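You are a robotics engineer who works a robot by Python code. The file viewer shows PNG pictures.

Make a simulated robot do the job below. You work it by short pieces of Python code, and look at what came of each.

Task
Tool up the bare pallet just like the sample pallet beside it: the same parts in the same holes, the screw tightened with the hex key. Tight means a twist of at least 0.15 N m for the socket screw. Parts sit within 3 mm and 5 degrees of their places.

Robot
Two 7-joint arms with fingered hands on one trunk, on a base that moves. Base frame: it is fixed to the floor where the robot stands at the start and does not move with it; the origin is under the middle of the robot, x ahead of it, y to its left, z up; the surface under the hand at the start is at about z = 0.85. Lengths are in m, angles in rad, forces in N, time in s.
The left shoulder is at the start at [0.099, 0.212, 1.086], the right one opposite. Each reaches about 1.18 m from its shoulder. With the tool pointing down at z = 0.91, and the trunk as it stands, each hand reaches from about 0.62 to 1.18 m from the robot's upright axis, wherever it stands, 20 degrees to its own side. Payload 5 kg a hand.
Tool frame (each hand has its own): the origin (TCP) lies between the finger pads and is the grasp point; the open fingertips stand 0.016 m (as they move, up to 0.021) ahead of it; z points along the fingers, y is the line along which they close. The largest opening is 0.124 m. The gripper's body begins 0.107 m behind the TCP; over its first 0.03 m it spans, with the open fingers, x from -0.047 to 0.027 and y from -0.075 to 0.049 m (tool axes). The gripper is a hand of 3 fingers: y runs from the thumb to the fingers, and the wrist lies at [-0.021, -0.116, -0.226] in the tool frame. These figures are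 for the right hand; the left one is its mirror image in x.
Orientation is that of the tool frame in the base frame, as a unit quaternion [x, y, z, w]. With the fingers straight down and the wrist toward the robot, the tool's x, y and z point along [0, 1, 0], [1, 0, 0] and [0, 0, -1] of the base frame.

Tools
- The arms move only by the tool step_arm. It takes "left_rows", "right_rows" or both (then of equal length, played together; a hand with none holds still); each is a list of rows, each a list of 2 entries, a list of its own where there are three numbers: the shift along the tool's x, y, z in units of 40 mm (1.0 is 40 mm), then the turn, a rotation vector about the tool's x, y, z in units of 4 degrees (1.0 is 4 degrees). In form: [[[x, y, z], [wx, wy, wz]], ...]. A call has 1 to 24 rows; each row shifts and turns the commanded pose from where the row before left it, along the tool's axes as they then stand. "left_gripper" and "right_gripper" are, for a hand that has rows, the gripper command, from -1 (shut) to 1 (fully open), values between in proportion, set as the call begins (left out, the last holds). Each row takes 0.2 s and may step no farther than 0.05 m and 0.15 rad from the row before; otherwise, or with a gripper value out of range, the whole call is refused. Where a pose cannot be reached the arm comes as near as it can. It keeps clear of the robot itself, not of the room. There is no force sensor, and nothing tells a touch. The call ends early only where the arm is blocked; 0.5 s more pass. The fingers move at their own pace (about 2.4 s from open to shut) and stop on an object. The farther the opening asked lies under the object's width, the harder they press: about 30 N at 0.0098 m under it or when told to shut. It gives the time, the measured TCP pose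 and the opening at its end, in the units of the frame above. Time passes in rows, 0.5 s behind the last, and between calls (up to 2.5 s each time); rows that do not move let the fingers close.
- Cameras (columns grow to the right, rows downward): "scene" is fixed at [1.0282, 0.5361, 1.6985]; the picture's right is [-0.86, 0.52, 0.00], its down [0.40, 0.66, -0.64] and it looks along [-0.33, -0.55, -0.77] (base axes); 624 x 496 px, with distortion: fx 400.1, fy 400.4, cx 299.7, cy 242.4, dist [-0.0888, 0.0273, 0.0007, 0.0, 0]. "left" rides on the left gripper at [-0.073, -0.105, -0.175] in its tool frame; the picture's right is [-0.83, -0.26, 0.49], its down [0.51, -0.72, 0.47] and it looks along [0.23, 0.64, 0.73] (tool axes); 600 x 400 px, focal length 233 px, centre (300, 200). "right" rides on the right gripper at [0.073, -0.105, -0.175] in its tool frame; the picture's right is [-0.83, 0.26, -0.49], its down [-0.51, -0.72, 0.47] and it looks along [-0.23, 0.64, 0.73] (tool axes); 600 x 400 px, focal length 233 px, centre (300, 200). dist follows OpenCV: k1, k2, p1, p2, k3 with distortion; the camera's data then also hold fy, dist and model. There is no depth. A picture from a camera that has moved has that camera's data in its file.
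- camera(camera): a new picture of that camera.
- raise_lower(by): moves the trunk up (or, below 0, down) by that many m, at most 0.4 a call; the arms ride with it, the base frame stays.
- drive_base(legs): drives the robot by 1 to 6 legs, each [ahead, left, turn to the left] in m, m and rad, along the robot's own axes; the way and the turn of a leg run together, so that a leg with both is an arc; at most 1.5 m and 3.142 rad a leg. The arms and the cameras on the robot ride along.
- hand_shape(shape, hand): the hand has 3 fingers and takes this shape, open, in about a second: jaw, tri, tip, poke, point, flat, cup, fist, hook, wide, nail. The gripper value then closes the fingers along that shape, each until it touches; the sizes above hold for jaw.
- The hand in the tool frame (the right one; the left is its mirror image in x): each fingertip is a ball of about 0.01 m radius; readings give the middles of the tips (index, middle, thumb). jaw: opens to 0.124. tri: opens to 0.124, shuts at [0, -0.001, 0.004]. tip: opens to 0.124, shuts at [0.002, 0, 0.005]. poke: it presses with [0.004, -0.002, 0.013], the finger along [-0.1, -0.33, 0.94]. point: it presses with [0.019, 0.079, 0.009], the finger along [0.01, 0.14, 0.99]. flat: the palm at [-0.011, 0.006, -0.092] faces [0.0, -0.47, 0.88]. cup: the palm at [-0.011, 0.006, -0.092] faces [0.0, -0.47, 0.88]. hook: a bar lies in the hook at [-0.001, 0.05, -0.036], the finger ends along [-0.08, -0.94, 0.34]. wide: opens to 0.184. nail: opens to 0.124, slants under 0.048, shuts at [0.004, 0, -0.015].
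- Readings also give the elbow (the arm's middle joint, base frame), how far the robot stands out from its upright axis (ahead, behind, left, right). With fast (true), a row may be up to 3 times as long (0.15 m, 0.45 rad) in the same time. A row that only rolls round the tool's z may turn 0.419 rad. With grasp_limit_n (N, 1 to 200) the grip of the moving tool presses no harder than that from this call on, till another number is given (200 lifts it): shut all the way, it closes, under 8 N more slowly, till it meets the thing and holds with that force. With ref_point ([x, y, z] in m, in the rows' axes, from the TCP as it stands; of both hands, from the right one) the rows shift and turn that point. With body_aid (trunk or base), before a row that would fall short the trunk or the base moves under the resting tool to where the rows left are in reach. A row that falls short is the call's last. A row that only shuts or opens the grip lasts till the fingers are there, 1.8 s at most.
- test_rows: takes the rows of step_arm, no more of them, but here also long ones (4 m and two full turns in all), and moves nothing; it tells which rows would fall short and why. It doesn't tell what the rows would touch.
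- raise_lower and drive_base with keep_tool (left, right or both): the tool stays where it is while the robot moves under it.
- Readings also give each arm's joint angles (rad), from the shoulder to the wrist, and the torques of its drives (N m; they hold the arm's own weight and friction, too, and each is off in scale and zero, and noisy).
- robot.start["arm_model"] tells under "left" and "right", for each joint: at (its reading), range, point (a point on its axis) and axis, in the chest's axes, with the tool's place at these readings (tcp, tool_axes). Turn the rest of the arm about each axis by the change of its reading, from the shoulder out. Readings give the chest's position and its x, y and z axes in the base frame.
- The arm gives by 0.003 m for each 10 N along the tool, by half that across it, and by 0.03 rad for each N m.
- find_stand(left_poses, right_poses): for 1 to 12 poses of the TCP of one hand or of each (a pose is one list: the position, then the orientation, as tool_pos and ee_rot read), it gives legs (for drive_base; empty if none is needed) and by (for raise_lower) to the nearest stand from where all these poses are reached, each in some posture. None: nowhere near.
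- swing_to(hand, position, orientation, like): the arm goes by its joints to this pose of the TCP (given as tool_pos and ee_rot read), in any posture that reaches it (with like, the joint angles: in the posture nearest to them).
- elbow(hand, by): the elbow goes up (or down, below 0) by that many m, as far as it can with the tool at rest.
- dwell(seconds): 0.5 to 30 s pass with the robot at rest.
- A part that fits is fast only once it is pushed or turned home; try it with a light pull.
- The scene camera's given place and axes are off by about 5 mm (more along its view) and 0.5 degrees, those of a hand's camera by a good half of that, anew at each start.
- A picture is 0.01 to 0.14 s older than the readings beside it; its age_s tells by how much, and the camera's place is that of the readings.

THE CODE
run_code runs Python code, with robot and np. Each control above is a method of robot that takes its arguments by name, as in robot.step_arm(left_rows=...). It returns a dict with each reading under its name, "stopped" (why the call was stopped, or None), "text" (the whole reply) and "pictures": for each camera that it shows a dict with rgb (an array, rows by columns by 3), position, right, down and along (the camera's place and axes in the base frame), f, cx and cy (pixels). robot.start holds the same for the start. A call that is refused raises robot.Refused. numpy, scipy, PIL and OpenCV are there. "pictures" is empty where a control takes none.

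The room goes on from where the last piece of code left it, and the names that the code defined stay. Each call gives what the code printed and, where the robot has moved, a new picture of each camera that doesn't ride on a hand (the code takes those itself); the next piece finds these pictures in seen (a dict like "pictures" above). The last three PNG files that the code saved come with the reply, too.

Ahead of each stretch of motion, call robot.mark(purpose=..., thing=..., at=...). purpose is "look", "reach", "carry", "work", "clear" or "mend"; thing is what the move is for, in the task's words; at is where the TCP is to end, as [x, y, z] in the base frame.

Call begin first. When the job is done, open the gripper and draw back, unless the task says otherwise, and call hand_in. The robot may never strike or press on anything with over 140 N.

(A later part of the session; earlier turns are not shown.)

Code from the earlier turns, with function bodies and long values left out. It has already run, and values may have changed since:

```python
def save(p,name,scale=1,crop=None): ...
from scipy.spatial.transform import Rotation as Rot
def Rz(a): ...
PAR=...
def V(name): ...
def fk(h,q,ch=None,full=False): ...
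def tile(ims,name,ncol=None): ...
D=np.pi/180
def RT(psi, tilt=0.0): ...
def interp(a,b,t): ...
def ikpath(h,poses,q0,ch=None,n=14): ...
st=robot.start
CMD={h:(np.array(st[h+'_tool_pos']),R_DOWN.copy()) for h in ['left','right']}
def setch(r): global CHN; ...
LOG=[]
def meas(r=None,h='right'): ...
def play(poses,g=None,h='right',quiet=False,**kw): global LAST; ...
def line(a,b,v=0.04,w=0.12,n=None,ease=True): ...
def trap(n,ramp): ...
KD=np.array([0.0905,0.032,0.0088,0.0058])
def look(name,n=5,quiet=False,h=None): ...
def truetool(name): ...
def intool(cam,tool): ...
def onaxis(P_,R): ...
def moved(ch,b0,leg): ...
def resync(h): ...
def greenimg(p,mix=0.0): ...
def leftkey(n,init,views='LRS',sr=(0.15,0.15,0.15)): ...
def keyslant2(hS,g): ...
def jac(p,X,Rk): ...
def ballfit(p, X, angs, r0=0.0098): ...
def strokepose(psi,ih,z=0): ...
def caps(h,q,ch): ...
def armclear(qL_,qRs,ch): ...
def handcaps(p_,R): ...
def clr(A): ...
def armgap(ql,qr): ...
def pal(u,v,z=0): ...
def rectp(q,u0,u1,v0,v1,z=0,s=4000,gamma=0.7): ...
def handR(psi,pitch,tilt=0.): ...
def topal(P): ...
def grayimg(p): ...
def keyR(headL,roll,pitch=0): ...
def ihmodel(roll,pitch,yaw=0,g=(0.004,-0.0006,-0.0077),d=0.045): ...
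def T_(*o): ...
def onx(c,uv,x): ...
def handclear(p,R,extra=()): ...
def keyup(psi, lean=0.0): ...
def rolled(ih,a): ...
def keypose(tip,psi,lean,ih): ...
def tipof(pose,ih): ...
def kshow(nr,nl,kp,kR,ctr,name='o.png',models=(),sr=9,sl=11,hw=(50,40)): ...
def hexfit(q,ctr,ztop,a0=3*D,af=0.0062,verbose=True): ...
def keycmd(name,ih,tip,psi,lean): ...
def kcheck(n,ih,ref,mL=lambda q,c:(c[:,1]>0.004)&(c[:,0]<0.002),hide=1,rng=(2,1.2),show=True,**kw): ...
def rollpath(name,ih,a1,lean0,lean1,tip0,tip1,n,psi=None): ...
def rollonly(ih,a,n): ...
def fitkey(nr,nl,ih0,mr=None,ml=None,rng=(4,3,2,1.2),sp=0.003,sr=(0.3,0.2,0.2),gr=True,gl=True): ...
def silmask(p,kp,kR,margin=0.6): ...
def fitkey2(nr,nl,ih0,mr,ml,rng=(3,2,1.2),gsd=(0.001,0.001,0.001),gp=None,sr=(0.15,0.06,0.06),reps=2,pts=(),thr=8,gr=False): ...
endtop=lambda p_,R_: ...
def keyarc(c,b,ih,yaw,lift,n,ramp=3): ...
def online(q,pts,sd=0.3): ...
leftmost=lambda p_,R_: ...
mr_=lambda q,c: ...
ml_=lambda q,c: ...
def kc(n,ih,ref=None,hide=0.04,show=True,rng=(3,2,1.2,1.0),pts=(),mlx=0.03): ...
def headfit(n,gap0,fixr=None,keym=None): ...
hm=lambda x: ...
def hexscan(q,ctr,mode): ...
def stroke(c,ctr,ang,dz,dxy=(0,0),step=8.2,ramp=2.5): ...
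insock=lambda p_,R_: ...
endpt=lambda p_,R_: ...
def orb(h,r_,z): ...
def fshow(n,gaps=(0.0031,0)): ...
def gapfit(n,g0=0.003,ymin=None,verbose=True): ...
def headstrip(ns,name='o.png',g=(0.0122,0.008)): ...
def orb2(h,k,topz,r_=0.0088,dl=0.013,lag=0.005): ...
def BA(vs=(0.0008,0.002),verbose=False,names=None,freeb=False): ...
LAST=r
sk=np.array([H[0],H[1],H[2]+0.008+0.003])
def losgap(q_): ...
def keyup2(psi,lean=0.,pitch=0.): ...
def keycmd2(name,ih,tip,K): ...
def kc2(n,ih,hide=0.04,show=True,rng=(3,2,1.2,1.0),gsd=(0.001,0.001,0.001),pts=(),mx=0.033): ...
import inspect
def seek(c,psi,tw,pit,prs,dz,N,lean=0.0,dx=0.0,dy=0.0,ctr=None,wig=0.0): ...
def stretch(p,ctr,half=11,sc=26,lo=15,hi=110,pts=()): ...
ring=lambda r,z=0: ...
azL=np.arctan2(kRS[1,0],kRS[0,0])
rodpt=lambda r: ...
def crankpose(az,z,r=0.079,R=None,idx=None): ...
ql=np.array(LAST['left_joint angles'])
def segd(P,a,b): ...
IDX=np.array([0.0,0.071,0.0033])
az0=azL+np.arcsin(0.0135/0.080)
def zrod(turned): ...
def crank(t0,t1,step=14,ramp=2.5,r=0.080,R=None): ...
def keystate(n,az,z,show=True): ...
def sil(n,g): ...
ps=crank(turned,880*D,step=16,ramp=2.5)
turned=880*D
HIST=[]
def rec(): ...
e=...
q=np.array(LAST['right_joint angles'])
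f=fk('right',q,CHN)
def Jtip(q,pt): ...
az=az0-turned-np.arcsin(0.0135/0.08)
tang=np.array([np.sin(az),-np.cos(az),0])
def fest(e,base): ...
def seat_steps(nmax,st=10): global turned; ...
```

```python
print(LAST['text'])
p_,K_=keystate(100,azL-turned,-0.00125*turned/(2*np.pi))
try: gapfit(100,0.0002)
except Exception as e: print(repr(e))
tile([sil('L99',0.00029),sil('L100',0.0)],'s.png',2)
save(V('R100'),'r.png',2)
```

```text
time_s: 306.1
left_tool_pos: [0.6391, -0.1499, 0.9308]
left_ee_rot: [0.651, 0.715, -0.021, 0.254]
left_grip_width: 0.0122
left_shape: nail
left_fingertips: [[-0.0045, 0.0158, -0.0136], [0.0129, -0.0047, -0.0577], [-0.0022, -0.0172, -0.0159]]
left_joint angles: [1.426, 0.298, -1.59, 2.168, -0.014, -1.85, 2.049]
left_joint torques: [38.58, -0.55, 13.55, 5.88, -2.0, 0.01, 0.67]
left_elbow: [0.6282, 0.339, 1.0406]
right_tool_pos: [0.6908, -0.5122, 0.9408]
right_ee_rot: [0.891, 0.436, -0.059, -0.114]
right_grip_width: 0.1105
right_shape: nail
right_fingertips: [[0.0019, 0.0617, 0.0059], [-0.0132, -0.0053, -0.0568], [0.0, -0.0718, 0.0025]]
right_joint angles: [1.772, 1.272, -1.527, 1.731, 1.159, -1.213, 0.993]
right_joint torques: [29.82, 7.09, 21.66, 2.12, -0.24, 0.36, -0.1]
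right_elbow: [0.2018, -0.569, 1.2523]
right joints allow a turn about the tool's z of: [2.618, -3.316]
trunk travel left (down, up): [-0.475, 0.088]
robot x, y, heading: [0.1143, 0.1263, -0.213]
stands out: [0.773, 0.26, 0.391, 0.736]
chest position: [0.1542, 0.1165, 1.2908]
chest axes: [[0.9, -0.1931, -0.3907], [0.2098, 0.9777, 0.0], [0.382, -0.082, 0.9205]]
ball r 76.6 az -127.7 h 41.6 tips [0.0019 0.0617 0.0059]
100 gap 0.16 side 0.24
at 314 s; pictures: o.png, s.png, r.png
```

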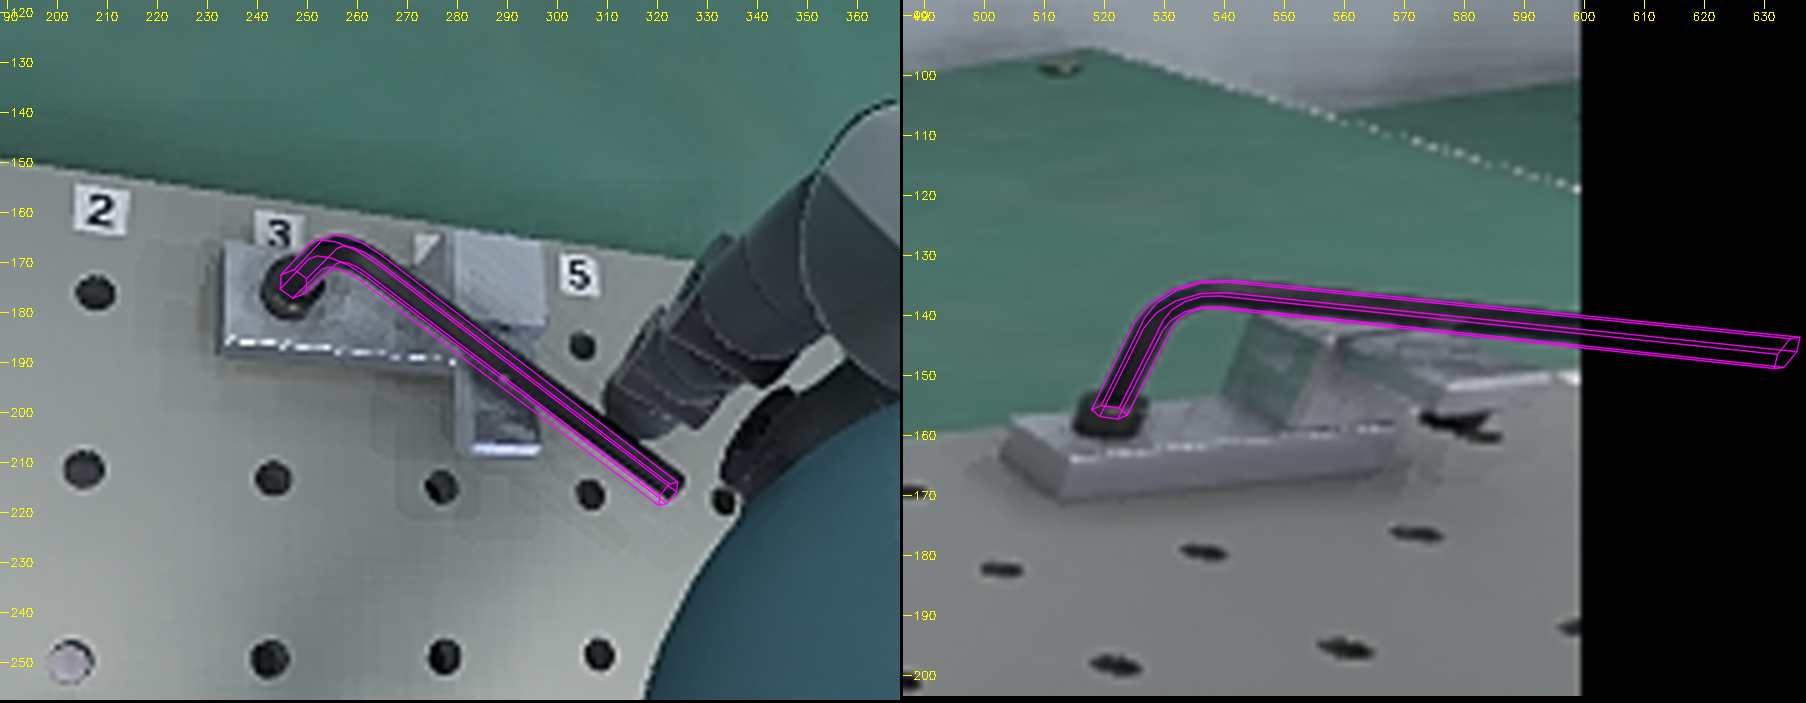

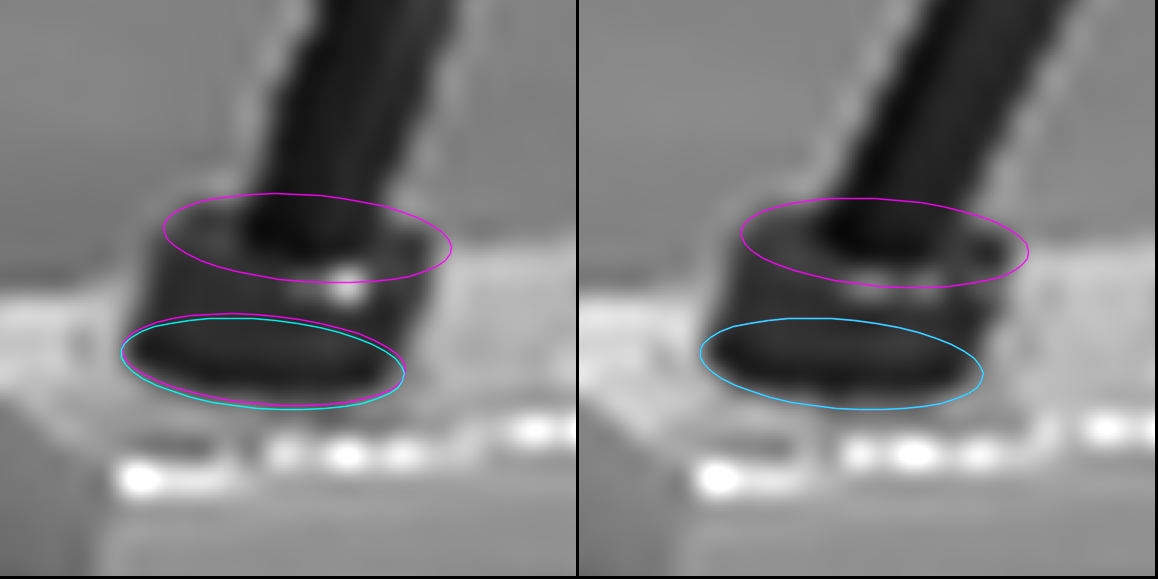

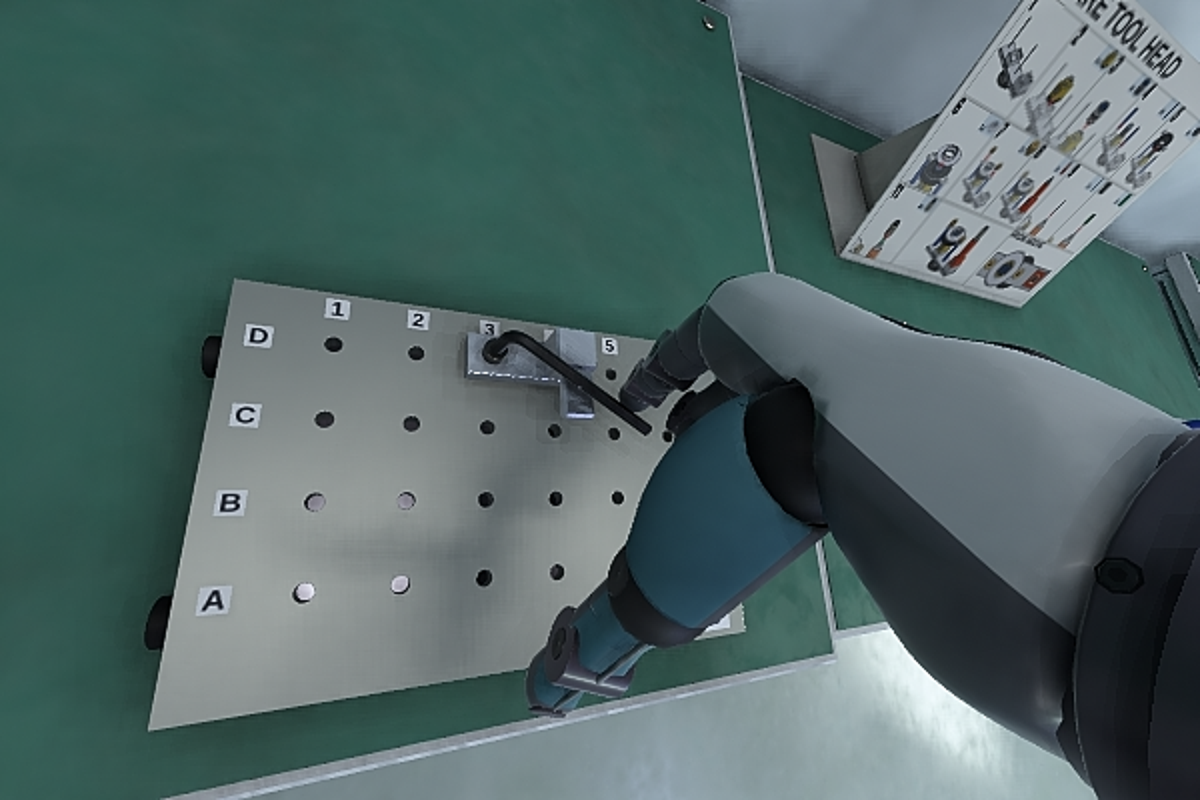

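```python
base0=np.mean([[30.23,6.04,21.72,1.44,-0.41,0.53,-0.06],[29.99,6.02,21.75,1.27,-0.42,0.51,-0.14]],0)
print('F now %.2f'%fest(HIST[-1],base0))
q=np.array(LAST['right_joint angles']); az=az0-turned-np.arcsin(0.0135/0.08); tang=np.array([np.sin(az),-np.cos(az),0]); print((Jtip(q,IDX).T@tang).round(3))
def tstep(st):
    global turned
    turned+=st*D
    p=crankpose(az0-turned,zrod(turned),0.0795)
    robot.mark(purpose='work',thing='socket screw: tighten with the hex key',at=p[0].tolist())
    play(line(CMD['right'],p,n=2,ease=False),quiet=True)
    e=rec(); F=fest(e,base0); print('    F %.1f  -> %.2f Nm'%(F,F*0.078)); return F
F0=fest(HIST[-1],base0)
F=tstep(2.5)
for k in range(5):
    if F>3.3: break
    sl=max((F-F0)/(2.5 if k==0 else st),0.15); F0=F
    st=float(np.clip((4.0-F)/sl,1.0,4.0))
    F=tstep(st)
```

```text
F now 1.01
[-0.317 -0.101 -0.255  0.388  0.217 -0.123 -0.021]
1082 [29.34  7.03 21.59  1.71 -0.51  0.58 -0.06] [0.0012 0.0712 0.0024] err along -1.4 [ 1.1 -0.9  0.5] None
    F -0.3  -> -0.02 Nm
1086 [28.8   7.25 21.34  1.91 -0.4   0.43 -0.08] [0.0004 0.0722 0.0034] err along -0.5 [0.9 0.3 0. ] None
    F 0.4  -> 0.03 Nm
1090 [28.52  6.13 21.02  1.8  -0.13  0.29 -0.14] [0.0008 0.0674 0.0044] err along -0.1 [1.  0.9 0.5] None
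    F 1.5  -> 0.12 Nm
1094 [28.79  5.64 21.17  2.36 -0.2   0.33 -0.08] [-0.0008  0.0724  0.0032] err along -2.0 [ 2.4 -0.4  0.6] None
    F 1.3  -> 0.10 Nm
1098 [28.34  5.75 20.82  2.17 -0.05  0.35 -0.13] [0.0002 0.0698 0.004 ] err along -1.2 [3.1 1.1 1.4] None
    F 1.6  -> 0.13 Nm
1102 [27.38  6.45 21.07  2.58 -0.24  0.38 -0.11] [-0.0007  0.0722  0.0029] err along -2.1 [ 0.9 -2.   0.7] None
    F 1.0  -> 0.08 Nm
at 321 s; pictures: scene
```

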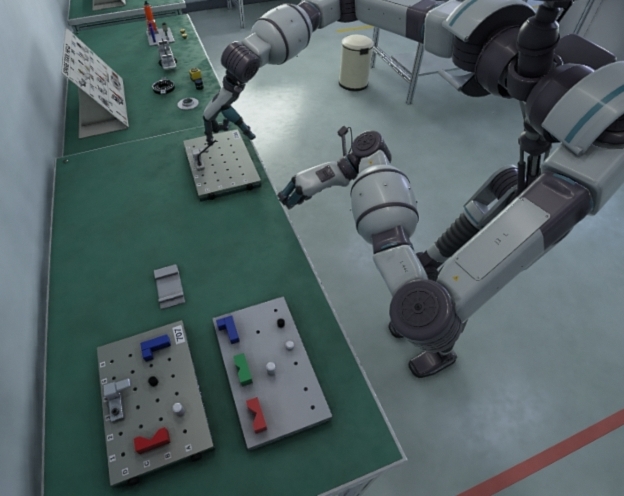

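```python
p_,K_=keystate(101,azL-turned,-0.00125*turned/(2*np.pi))
gapfit(101,0.0002)
pb=PAR['b'].copy(); 
BA(names=['R101','L101'],freeb=True,verbose=True); print(PAR['b'],pb); PAR['b']=pb; BA(names=['R101','L101'])
```

```text
ball r 79.4 az -142.0 h 41.7 tips [-0.0007  0.0722  0.0029]
101 gap 0.02 side 0.18
rms 0.39 max 1.9 [ 0.7208 -0.4935  0.8777 -0.1866] [array([-0.0002,  0.0002,  0.0001,  0.0004, -0.0006, -0.0003]), array([ 0.    , -0.0002, -0.    ,  0.0002,  0.0009, -0.0003])]
[ 0.7208 -0.4935  0.8777 -0.1866] [ 0.7209 -0.4934  0.8777 -0.187 ]
at 321 s; pictures: o.png
```

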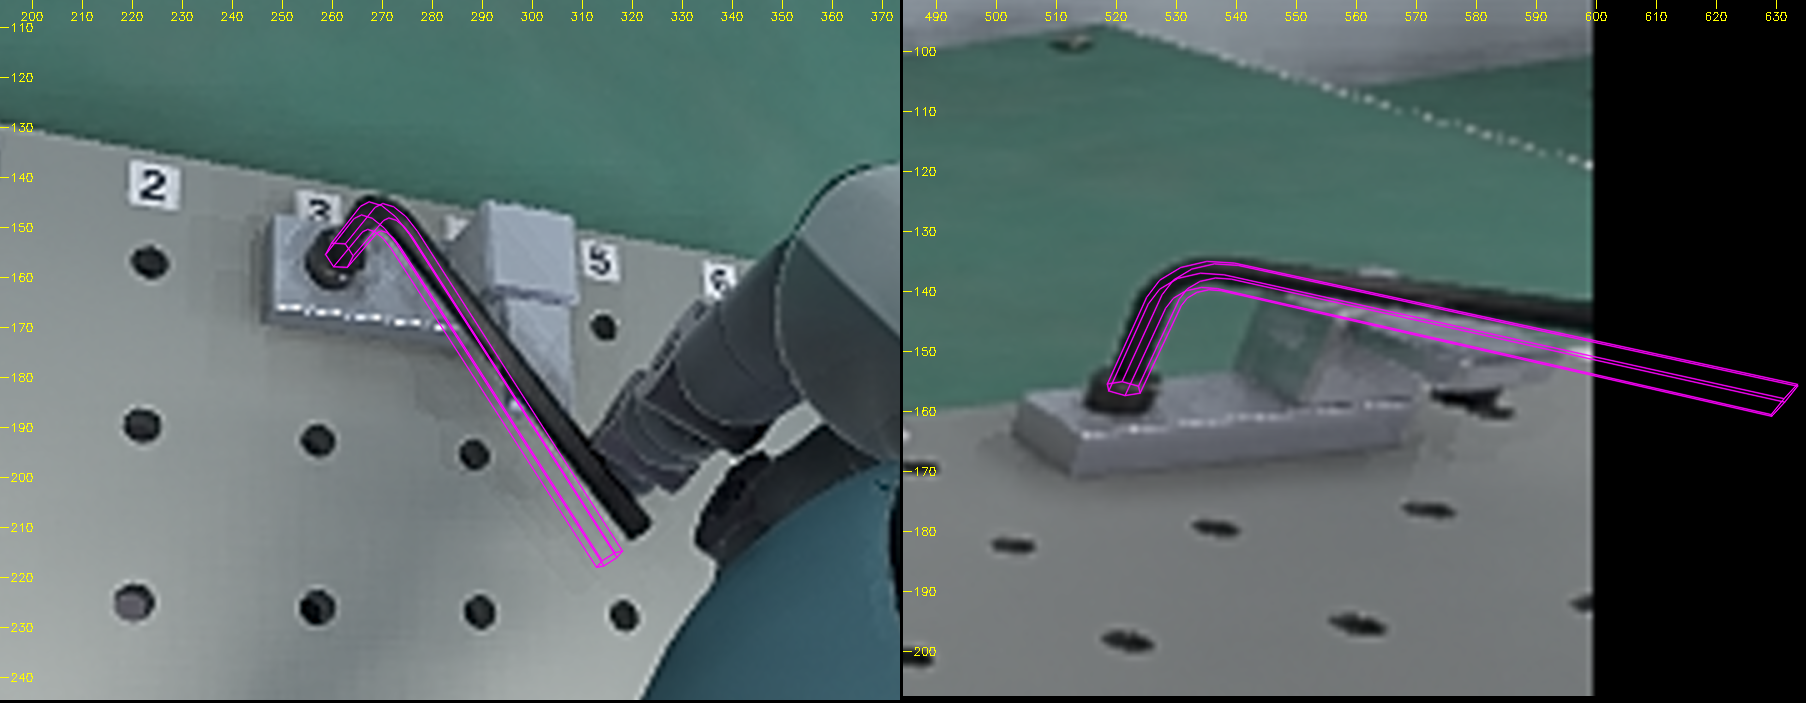

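```python
def standfit(n,az,pitch=-2*D,z=-0.0035-0.0037,show=True,rng=(4,3,2,1.2)):
    tip=sk+np.array([0,0,z]); K=keyup2(az+np.pi/2,0.0,0.0)
    ey=Rz(az+np.pi/2)@np.array([1.,0,0]); K=Rot.from_rotvec(-ey*pitch).as_matrix()@K
    p=tip-K@np.array([0,KD[1],0]); t=truetool('R%d'%n)
    ih=(t[1].T@(p-t[0]),t[1].T@K)
    return kc2(n,ih,gsd=(0.2,0.2,0.2),rng=rng,show=show,mx=0.06)
o=standfit(101,azL-turned+3*D,0.0)
print(np.degrees(np.arctan2(o[2][1,0],o[2][0,0])),np.degrees(azL-turned)%360-360, topal(o[1]), topal(o[1]+o[2][:,0]*0.079))
```

```text
true-cmd mm [ 1.55 -1.17  0.53] [-0.0081 -0.0006  0.0006] true [ 0.6671 -0.4906  0.9405]
 d mm [-0.09  0.08  0.08] deg [-0.2   0.27 -0.25] dims [90.5 32.   8.8  5.8] sd [0.34 0.34 0.39] [0.93 0.85 0.89] [(90, 0.35), (46, 0.29)]
ih [76.4 89.4 -7.9] L [-0.908 -0.414  0.061] S [0.032 0.076 0.997] at45 [35.5 70.8 -5.1] tip [77.4 91.8 24. ]
tip-ref (u,v,z) [-4.5 -3.4 -7.3] in (y,x) of hand [-5.46 -1.45 -7.33] psi -62.6 lean 10.0 pitch 2.9
-152.5691344729994 -154.1293901365434 [120.2  80.   47.3] [ 58.1 128.7  51.4]
at 321 s; pictures: o.png
```

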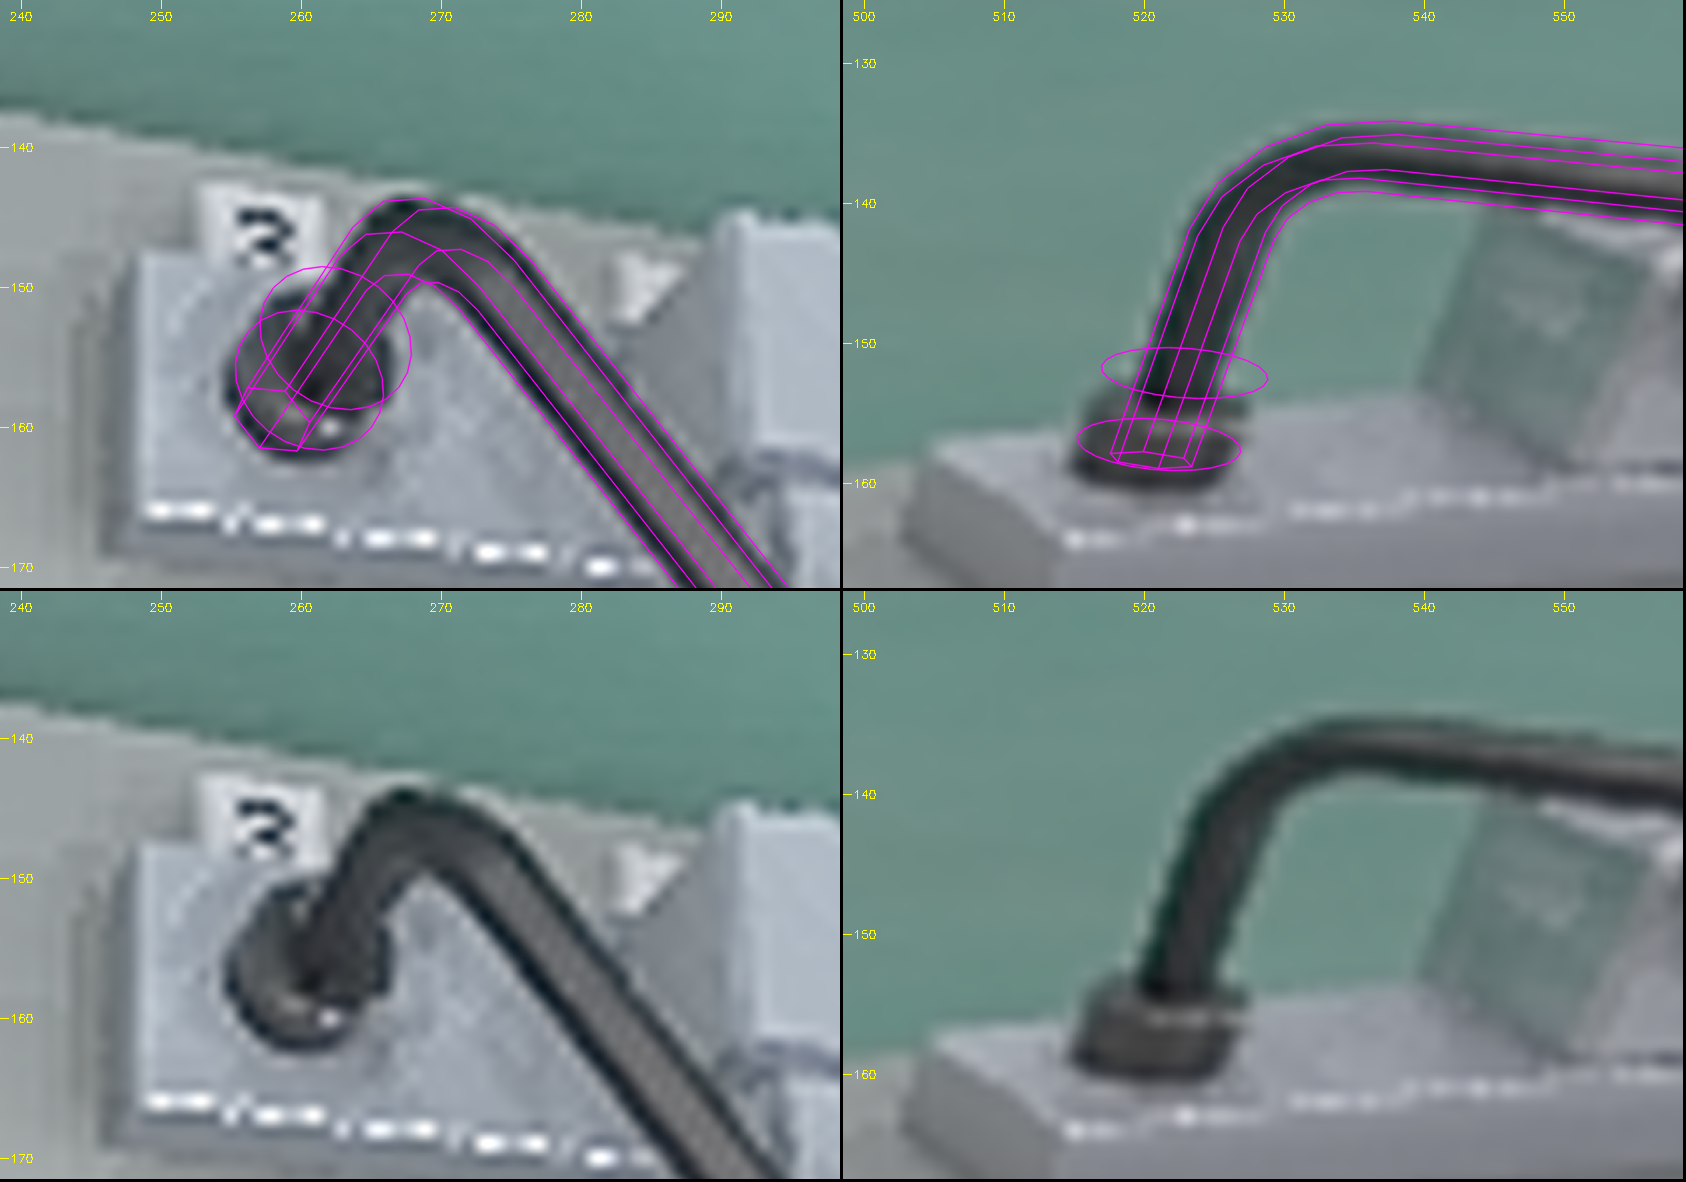

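```python
Rc2=RT(-42*D,3*D)
zt2=PAR['b'][2]+0.0425
c=CMD['right']
tb=turned-5*D
b=crankpose(az0-tb,zt2,0.0785,R=Rc2)
# turn about the ball
ball0=c[0]+c[1]@IDX; ball1=b[0]+b[1]@IDX
ps=[]
for s in trap(4,1.5):
    R=interp(c,b,s)[1]; u=min(1,s*1.8)
    ps.append((ball0+(ball1-ball0)*u-R@IDX,R))
print(topal(b[0]+b[1]@np.array([0,-0.072,0.0197])), ikpath('right',ps,np.array(LAST['right_joint angles']),CHN)[-1], armgap(ql,ikpath('right',ps,np.array(LAST['right_joint angles']),CHN)[-1][0]))
robot.mark(purpose='work',thing='socket screw: tighten with the hex key',at=b[0].tolist())
play(ps,quiet=True); turned=tb; e=rec(); base1=e['tau'].copy()
def tstep(st,n=2):
    global turned
    a=turned; turned+=st*D
    ps=[crankpose(az0-(a+st*D*(i+1)/n),zt2,0.0785,R=Rc2) for i in range(n)]
    robot.mark(purpose='work',thing='socket screw: tighten with the hex key',at=ps[-1][0].tolist())
    play(ps,quiet=True)
    e=rec(); F=fest(e,base1); print('    F %.1f  -> %.2f Nm'%(F,F*0.077)); return F
F=tstep(8)
for k in range(3):
    if F>3.2: break
    F=tstep(5)
o=standfit(102,azL-turned+1*D,-2*D)
print(np.degrees(np.arctan2(o[2][1,0],o[2][0,0])),np.degrees(azL-turned)%360-360, topal(o[1]), topal(o[1]+o[2][:,0]*0.079))
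save(V('R102'),'r.png',2)
```

```text
Traceback (most recent call last):
  File "code192", line 12, in <module>
    print(topal(b[0]+b[1]@np.array([0,-0.072,0.0197])), ikpath('right',ps,np.array(LAST['right_joint angles']),CHN)[-1], armgap(ql,ikpath('right',ps,np.array(LAST['right_joint angles']),CHN)[-1][0]))
                                                                                                                         ~~~~~~^^^^^^^^^^^^^^^^^^^^^^^^^^^^^^^^^^^^^^^^^^^^^^^^^^^^^^^^^^^^^^^^^^^^^^^
  File "code88", line 6, in armgap
    def armgap(ql,qr): return min(segd(a,b,c,d)-r1-r2 for a,b,r1 in caps('left',ql,CHN) for c,d,r2 in caps('right',qr,CHN))
                              ~~~^^^^^^^^^^^^^^^^^^^^^^^^^^^^^^^^^^^^^^^^^^^^^^^^^^^^^^^^^^^^^^^^^^^^^^^^^^^^^^^^^^^^^^^^^^
  File "code88", line 6, in <genexpr>
    def armgap(ql,qr): return min(segd(a,b,c,d)-r1-r2 for a,b,r1 in caps('left',ql,CHN) for c,d,r2 in caps('right',qr,CHN))
                                  ~~~~^^^^^^^^^
TypeError: segd() takes 3 positional arguments but 4 were given
at 321 s; pictures: none, as the robot has not moved
```

```python
ptseg=segd
def segd(a,b,c,d):
    s=np.linspace(0,1,15)[:,None]; A=a+(b-a)*s; B=c+(d-c)*s
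    return np.linalg.norm(A[:,None]-B[None],axis=2).min()
qe=ikpath('right',ps,np.array(LAST['right_joint angles']),CHN)[-1]
print(topal(b[0]+b[1]@np.array([0,-0.072,0.0197])), qe, armgap(ql,qe[0]))
robot.mark(purpose='work',thing='socket screw: tighten with the hex key',at=b[0].tolist())
play(ps,quiet=True); turned=tb; e=rec(); base1=e['tau'].copy()
def tstep(st,n=2):
    global turned
    a=turned; turned+=st*D
    ps=[crankpose(az0-(a+st*D*(i+1)/n),zt2,0.0785,R=Rc2) for i in range(n)]
    robot.mark(purpose='work',thing='socket screw: tighten with the hex key',at=ps[-1][0].tolist())
    play(ps,quiet=True)
    e=rec(); F=fest(e,base1); print('    F %.1f  -> %.2f Nm'%(F,F*0.077)); return F
F=tstep(8)
for k in range(3):
    if F>3.2: break
    F=tstep(5)
o=standfit(102,azL-turned+1*D,-2*D)
print(np.degrees(np.arctan2(o[2][1,0],o[2][0,0])),np.degrees(azL-turned)%360-360, topal(o[1]), topal(o[1]+o[2][:,0]*0.079))
save(V('R102'),'r.png',2)
```

```text
[-50.4  67.6  18.6] (array([ 1.6431,  1.3553, -1.5237,  1.9914,  0.6849, -1.1501,  1.4086]), np.float64(2.788113868979285e-16)) 0.16837709095955278
1097 [25.34  8.07 20.5   3.02 -0.98  0.38 -0.05] [-0.0007  0.0722  0.0029] err along 1.9 [-0.9  1.8 -0.2] None
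1105 [23.14  8.   19.03  3.75 -0.39  0.26 -0.08] [0.0009 0.0695 0.0046] err along -0.2 [2.3 1.2 0.7] None
    F 1.5  -> 0.11 Nm
1110 [24.    8.89 19.53  4.01 -0.49  0.49 -0.14] [0.     0.0732 0.0018] err along -0.8 [ 0.9 -0.4 -1.4] None
    F 1.6  -> 0.12 Nm
1115 [23.14  7.58 19.18  4.61 -0.51  0.48 -0.1 ] [-0.0006  0.0724  0.0032] err along -0.7 [ 1.4 -0.2  0.7] None
    F 1.7  -> 0.13 Nm
1120 [23.52  7.86 19.4   4.56 -0.43  0.42 -0.06] [0.0012 0.068  0.0028] err along 0.2 [1.2 0.6 0.9] None
    F 1.3  -> 0.10 Nm
Traceback (most recent call last):
  File "code193", line 20, in <module>
    o=standfit(102,azL-turned+1*D,-2*D)
  File "code191", line 4, in standfit
    p=tip-K@np.array([0,KD[1],0]); t=truetool('R%d'%n)
                                     ~~~~~~~~^^^^^^^^^
  File "code62", line 22, in truetool
    q=V(name); hc=handcam(VIEWS[name]['cam']); R=camR(q)@camR(hc).T; return q['position']-R@hc['position'],R
  File "code5", line 16, in V
    def V(name): return corrected(VIEWS[name]['p'],VIEWS[name]['cam'],PAR,PAR.get('v_'+name))
                                  ~~~~~^^^^^^
KeyError: 'R102'
at 327 s; pictures: scene
```

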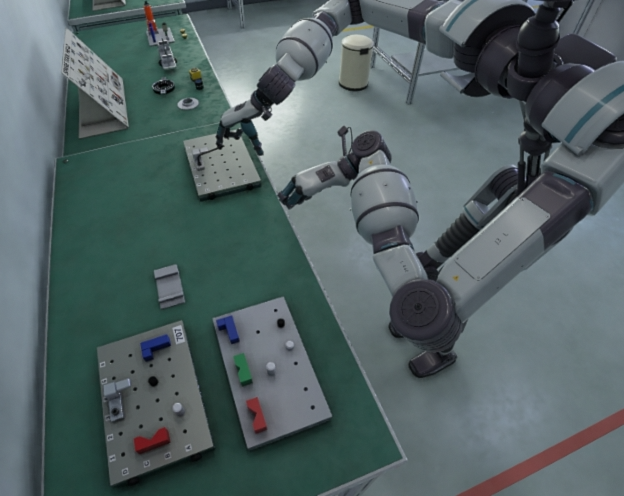

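```python
look('R102',quiet=True); look('L102',quiet=True); BA()
o=standfit(102,azL-turned+1*D,-2*D)
print(np.degrees(np.arctan2(o[2][1,0],o[2][0,0])),np.degrees(azL-turned)%360-360, topal(o[1]), topal(o[1]+o[2][:,0]*0.079))
gapfit(102,0.0002)
save(V('R102'),'r.png',3,crop=(150,80,450,330))
```

```text
true-cmd mm [0.91 0.26 0.32] [-0.0022 -0.0002  0.0009] true [ 0.6568 -0.4608  0.9201]
 d mm [-0.81  0.35  0.84] deg [-2.49  2.78 -1.32] dims [90.5 32.   8.8  5.8] sd [0.98 0.46 0.72] [1.28 2.05 1.36] [(87, 0.26), (48, 0.47)]
ih [ 66.6 113.8   4. ] L [-0.523 -0.814 -0.252] S [ 0.052 -0.325  0.944] at45 [43.  77.2 -7.4] tip [ 68.2 103.4  34.2]
tip-ref (u,v,z) [-3.8 -3.9 -9.5] in (y,x) of hand [-3.98 -3.7  -9.45] psi 260.3 lean 10.9 pitch 12.0
170.33894218138315 -172.1293901365434 [122.9  82.   44.5] [45.6 83.4 60.9]
102 gap -0.07 side 0.16
at 334 s; pictures: o.png, r.png
```

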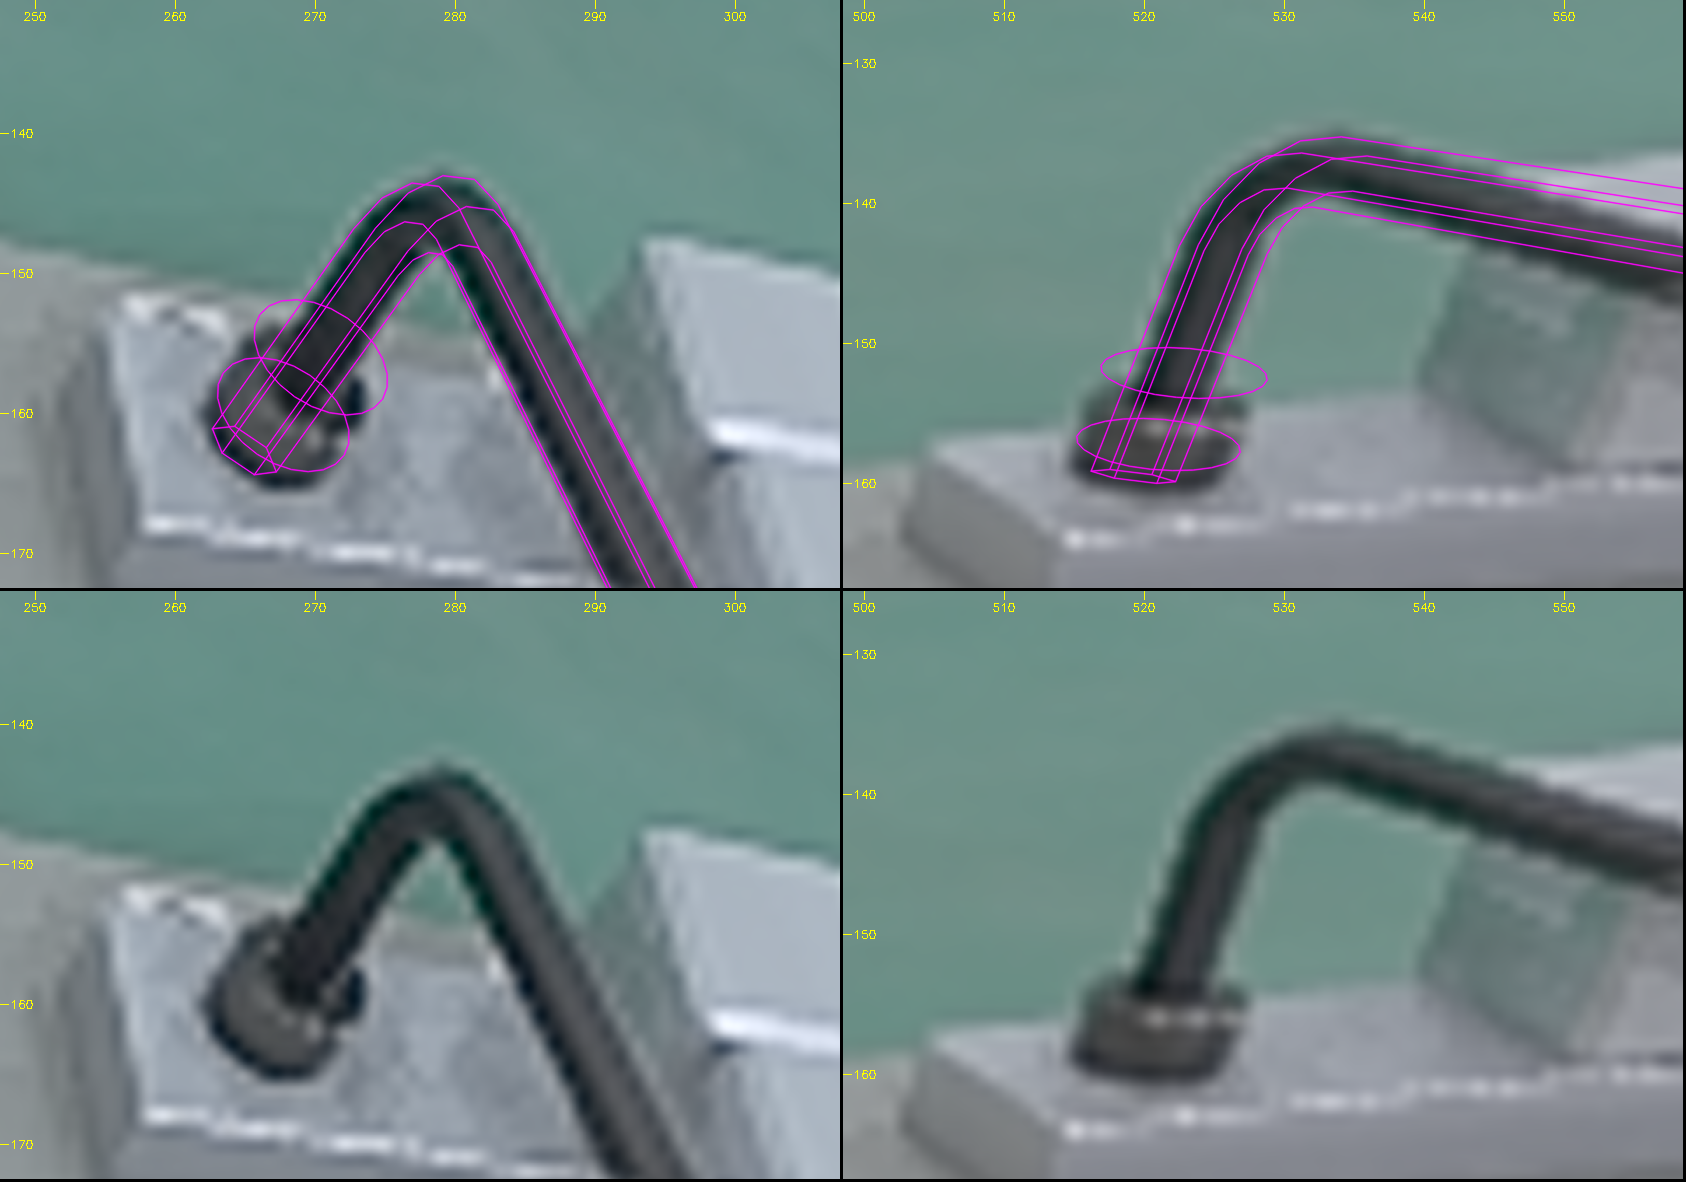

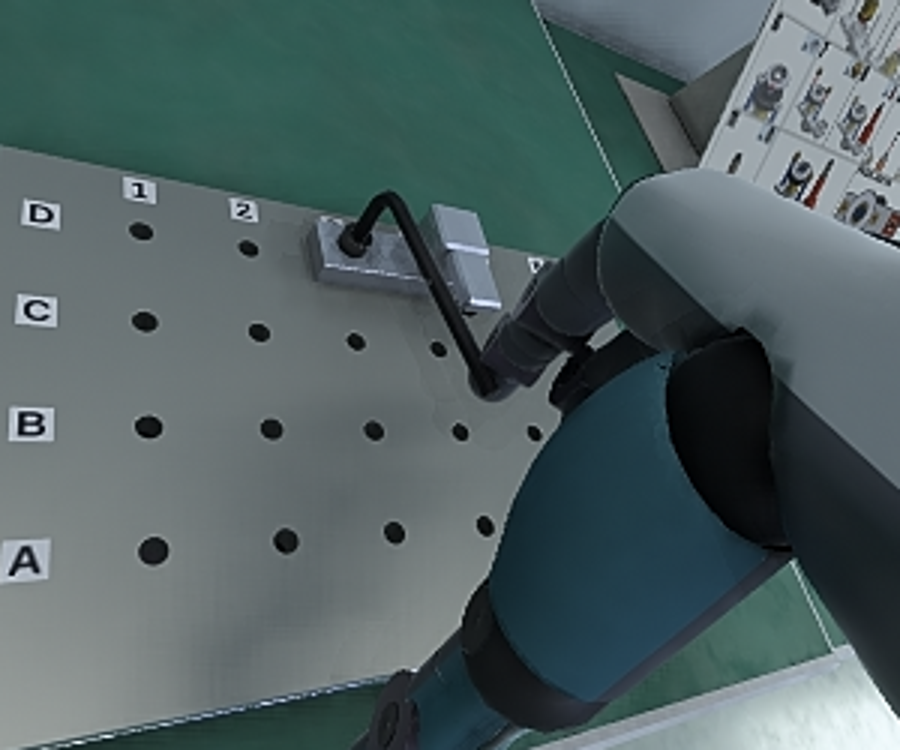

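```python
print(len(LOG),type(LOG[-1])); 
x=LOG[-1]
print(x.keys() if isinstance(x,dict) else [ (type(y), y.keys() if isinstance(y,dict) else y) for y in x])
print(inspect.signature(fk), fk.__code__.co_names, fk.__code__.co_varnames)
print(CHN)
```

```text
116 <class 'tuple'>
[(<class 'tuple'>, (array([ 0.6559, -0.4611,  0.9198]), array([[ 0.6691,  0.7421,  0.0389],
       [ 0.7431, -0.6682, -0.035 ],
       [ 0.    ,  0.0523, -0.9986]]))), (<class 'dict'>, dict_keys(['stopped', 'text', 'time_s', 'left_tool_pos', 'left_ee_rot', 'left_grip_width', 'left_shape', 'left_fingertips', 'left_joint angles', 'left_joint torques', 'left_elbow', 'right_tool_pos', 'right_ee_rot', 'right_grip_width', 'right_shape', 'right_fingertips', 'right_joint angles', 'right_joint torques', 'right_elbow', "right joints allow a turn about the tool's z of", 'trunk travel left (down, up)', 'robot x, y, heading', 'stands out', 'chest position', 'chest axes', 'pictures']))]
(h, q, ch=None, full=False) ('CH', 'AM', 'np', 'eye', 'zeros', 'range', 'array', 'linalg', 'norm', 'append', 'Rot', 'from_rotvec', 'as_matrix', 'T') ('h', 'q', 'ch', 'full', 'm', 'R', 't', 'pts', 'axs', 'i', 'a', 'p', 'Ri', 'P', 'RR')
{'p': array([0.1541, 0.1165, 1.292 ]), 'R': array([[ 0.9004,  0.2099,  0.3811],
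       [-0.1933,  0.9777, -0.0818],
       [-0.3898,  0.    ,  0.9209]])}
at 334 s; pictures: none, as the robot has not moved
```

```python
mR=robot.start['arm_model']['right']
def linkR(q,chR):
    R=np.eye(3); Rs=[]; ax=[]
    for i in range(7):
        a=np.array(mR['axis'][i],float); a/=np.linalg.norm(a)
        ax.append(chR@R@a)
        R=R@Rot.from_rotvec(a*(q[i]-mR['at'][i])).as_matrix(); Rs.append(chR@R)
    return Rs,ax
def regr(r,j):
    q=np.array(r['right_joint angles']); chR=np.array(r['chest axes']).T
    Rs,ax=linkR(q,chR); g=np.array([0,0,1.])
    return np.concatenate([Rs[k].T@np.cross(g,ax[j]) for k in range(j,7)])
RS=[x[1] for x in LOG if 'right_joint angles' in x[1]]
T_=np.array([r['time_s'] for r in RS]); Q_=np.array([r['right_joint angles'] for r in RS]); TAU=np.array([r['right_joint torques'] for r in RS])
dQ=np.vstack([np.zeros(7),np.diff(Q_,axis=0)])
free=T_<303.5
RES=np.zeros_like(TAU); GM={}
for j in range(1,7):
    A=np.array([np.r_[regr(r,j),1,np.tanh(d[j]/0.004)] for r,d in zip(RS,dQ)])
    w=np.where(T_>229,2.0,1.0)*free
    for it in range(15):
        x=np.linalg.solve((A*w[:,None]**2).T@A+1e-4*np.eye(A.shape[1]),(A*w[:,None]**2).T@TAU[:,j])
        e=TAU[:,j]-A@x; s=1.48*np.median(np.abs(e[free])); w=np.where(T_>229,2.0,1.0)*free/np.sqrt(1+(e/(1.5*s))**2)
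    RES[:,j]=e; GM[j]=(x,s); print(j,'sd %.3f'%s,'fric %.3f'%x[-1])
sd=np.array([1e3]+[GM[j][1] for j in range(1,7)])
for i in np.where(T_>283)[0]:
    J=Jtip(Q_[i],IDX); m=meas(RS[i]); ball=m[0]+m[1]@IDX
    az=np.arctan2(*(ball-sk)[1::-1])-np.arcsin(0.0135/0.08); tang=np.array([np.sin(az),-np.cos(az),0]); rad=np.array([np.cos(az),np.sin(az),0])
    B=J.T@np.c_[tang,rad,[0,0,1]]/sd[:,None]
    s1=B[:,0]; F1=(RES[i]/sd)@s1/(s1@s1)
    F3=np.linalg.solve(B.T@B+np.eye(3)/9,B.T@(RES[i]/sd))
    print('%.1f'%T_[i],'az %.0f'%np.degrees(az),RES[i,1:].round(2),'F %.1f'%F1,'+-%.1f'%(1/np.sqrt(s1@s1)),F3.round(1),RS[i]['right_fingertips'][0])
```

```text
1 sd 0.571 fric 0.024
2 sd 0.271 fric -0.021
3 sd 0.304 fric -0.061
4 sd 0.107 fric -0.010
5 sd 0.101 fric 0.029
6 sd 0.048 fric -0.004
283.6 az -1 [ 0.61  0.05  0.13 -0.03  0.02  0.01] F 0.1 +-0.3 [ 0.1 -0.1  0.2] [-0.0001, 0.0709, 0.0033]
284.6 az -12 [-0.55  0.03  0.11 -0.03  0.04 -0.01] F -0.2 +-0.3 [-0.2  0.2 -0. ] [-0.0001, 0.0709, 0.0033]
285.8 az -21 [ 0.39 -0.06  0.15 -0.08 -0.1   0.  ] F 0.3 +-0.3 [ 0.3 -0.3  0.2] [-0.0001, 0.0709, 0.0033]
287.1 az -31 [-0.27  0.07  0.01  0.11  0.01 -0.04] F -0.2 +-0.3 [-0.2 -0.2  0.1] [-0.0001, 0.0709, 0.0033]
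296.1 az -41 [ 0.11  0.01  0.3   0.04  0.05 -0.05] F -0.2 +-0.3 [-0.2 -0.2  0.1] [-0.0001, 0.0709, 0.0033]
297.2 az -51 [ 0.13 -0.22  0.31 -0.06  0.04 -0.03] F -0.1 +-0.3 [-0.2  0.1 -0.3] [-0.0001, 0.0709, 0.0033]
298.2 az -61 [-0.08  0.12  0.45  0.09 -0.08 -0.02] F -0.0 +-0.3 [ 0.3 -0.8  0.6] [-0.0001, 0.0709, 0.0033]
299.4 az -70 [-0.26 -0.13 -0.12  0.09 -0.1   0.02] F 0.3 +-0.3 [ 0.2 -0.2 -0.2] [-0.0001, 0.0709, 0.0033]
300.4 az -81 [-0.6   0.09 -0.17  0.04  0.   -0.  ] F -0.1 +-0.3 [-0.1 -0.1 -0. ] [-0.0001, 0.0709, 0.0033]
301.6 az -91 [-0.55 -0.07 -0.13  0.08 -0.08 -0.04] F 0.2 +-0.3 [ 0.2 -0.2 -0.2] [-0.0001, 0.0709, 0.0033]
302.6 az -102 [ 0.39  0.2  -0.3   0.07 -0.1  -0.01] F 0.3 +-0.3 [0.6 0.1 0.5] [-0.0001, 0.0709, 0.0033]
303.7 az -111 [ 0.31  0.03  0.24  0.09 -0.09 -0.05] F 0.5 +-0.3 [ 0.8 -0.1  0.4] [-0.0001, 0.0709, 0.0033]
304.9 az -122 [-0.01 -0.09  0.04  0.17 -0.14 -0.06] F 0.8 +-0.4 [0.8 0.  0.2] [-0.0001, 0.0709, 0.0033]
306.1 az -129 [ 0.42 -0.02  0.64  0.27 -0.19 -0.02] F 1.2 +-0.3 [1.7 0.2 0.8] [0.0019, 0.0617, 0.0059]
315.6 az -133 [ 0.3  -0.09  0.21  0.01  0.02  0.02] F 0.1 +-0.3 [ 0.1 -0.  -0. ] [0.0012, 0.0712, 0.0024]
316.8 az -138 [ 0.47 -0.32  0.38  0.13 -0.12  0.  ] F 0.7 +-0.3 [ 0.7  0.3 -0. ] [0.0004, 0.0722, 0.0034]
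317.7 az -142 [-0.06 -0.61  0.33  0.4  -0.3  -0.06] F 1.6 +-0.3 [ 1.6  0.6 -0.3] [0.0008, 0.0674, 0.0044]
318.9 az -145 [-0.58 -0.41  0.87  0.34 -0.2   0.  ] F 1.6 +-0.3 [1.7 0.3 0.1] [-0.0008, 0.0724, 0.0032]
319.7 az -149 [-0.58 -0.71  0.63  0.49 -0.18 -0.05] F 1.9 +-0.3 [ 1.7  0.2 -0.7] [0.0002, 0.0698, 0.004]
320.8 az -153 [ 0.07 -0.42  1.01  0.31 -0.14 -0.03] F 1.4 +-0.3 [1.6 0.5 0.2] [-0.0007, 0.0722, 0.0029]
322.3 az -151 [-0.92 -0.28  0.31  0.07  0.01 -0.  ] F 0.6 +-0.3 [ 0.3 -0.2 -0.3] [-0.0007, 0.0722, 0.0029]
323.2 az -157 [-1.08 -1.58  0.94  0.68 -0.04 -0.03] F 2.4 +-0.3 [ 1.8  0.5 -1.8] [0.0009, 0.0695, 0.0046]
324.3 az -162 [-0.23 -1.01  1.14  0.59  0.2  -0.09] F 2.3 +-0.3 [ 2.1  0.3 -1. ] [0.0, 0.0732, 0.0018]
325.5 az -167 [-1.59 -1.26  1.66  0.58  0.2  -0.05] F 2.7 +-0.3 [ 2.5  0.5 -1.1] [-0.0006, 0.0724, 0.0032]
326.7 az -172 [-1.34 -0.93  1.52  0.67  0.16 -0.01] F 2.4 +-0.3 [ 2.5  1.1 -0.6] [0.0012, 0.068, 0.0028]
at 334 s; pictures: none, as the robot has not moved
```

```python
def fmodel(r=None,show=True):
    r=LAST if r is None else r
    q=np.array(r['right_joint angles']); tau=np.array(r['right_joint torques'])
    res=np.array([0]+[tau[j]-np.r_[regr(r,j),1,0]@GM[j][0] for j in range(1,7)])
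    J=Jtip(q,IDX); m=meas(r); ball=m[0]+m[1]@IDX
    az=np.arctan2(*(ball-sk)[1::-1])-np.arcsin(0.0135/0.08); tang=np.array([np.sin(az),-np.cos(az),0]); rad=np.array([np.cos(az),np.sin(az),0])
    B=J.T@np.c_[tang,rad,[0,0,1]]/sd[:,None]
    s1=B[:,0]; F1=(res/sd)@s1/(s1@s1); F3=np.linalg.solve(B.T@B+np.eye(3)/9,B.T@(res/sd))
    if show: print('az %.0f'%np.degrees(az),res[1:].round(2),'F %.1f'%F1,F3.round(1),'Nm %.2f'%(F3[0]*0.077),r['right_fingertips'][0])
    return F3[0]
def tstep(st,n=3):
    global turned
    a=turned; turned+=st*D
    ps=[crankpose(az0-(a+st*D*s),zt2,0.078,R=Rc2) for s in trap(n,1.5)]
    robot.mark(purpose='work',thing='socket screw: tighten with the hex key',at=ps[-1][0].tolist())
    play(ps,quiet=True); return fmodel()
F=tstep(16,4)
if 1.8<F<3.5: F=tstep(15,4)
look('R103',quiet=True); look('L103',quiet=True); BA()
p_,K_=keystate(103,azL-turned,-0.0038)
gapfit(103,0.0)
```

```text
az -188 [-2.44 -0.55  2.29  0.75  0.5  -0.13] F 3.2 [ 3.5  1.7 -0.2] Nm 0.27 [0.0004, 0.0627, 0.0041]
az 158 [-2.84 -0.46  2.26  0.57  0.81 -0.06] F 3.4 [ 3.4  1.3 -0.6] Nm 0.27 [0.0001, 0.0597, 0.0058]
ball r 87.2 az 164.4 h 39.7 tips [0.0001 0.0597 0.0058]
103 gap -0.06 side 0.11
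at 343 s; pictures: scene, o.png
```

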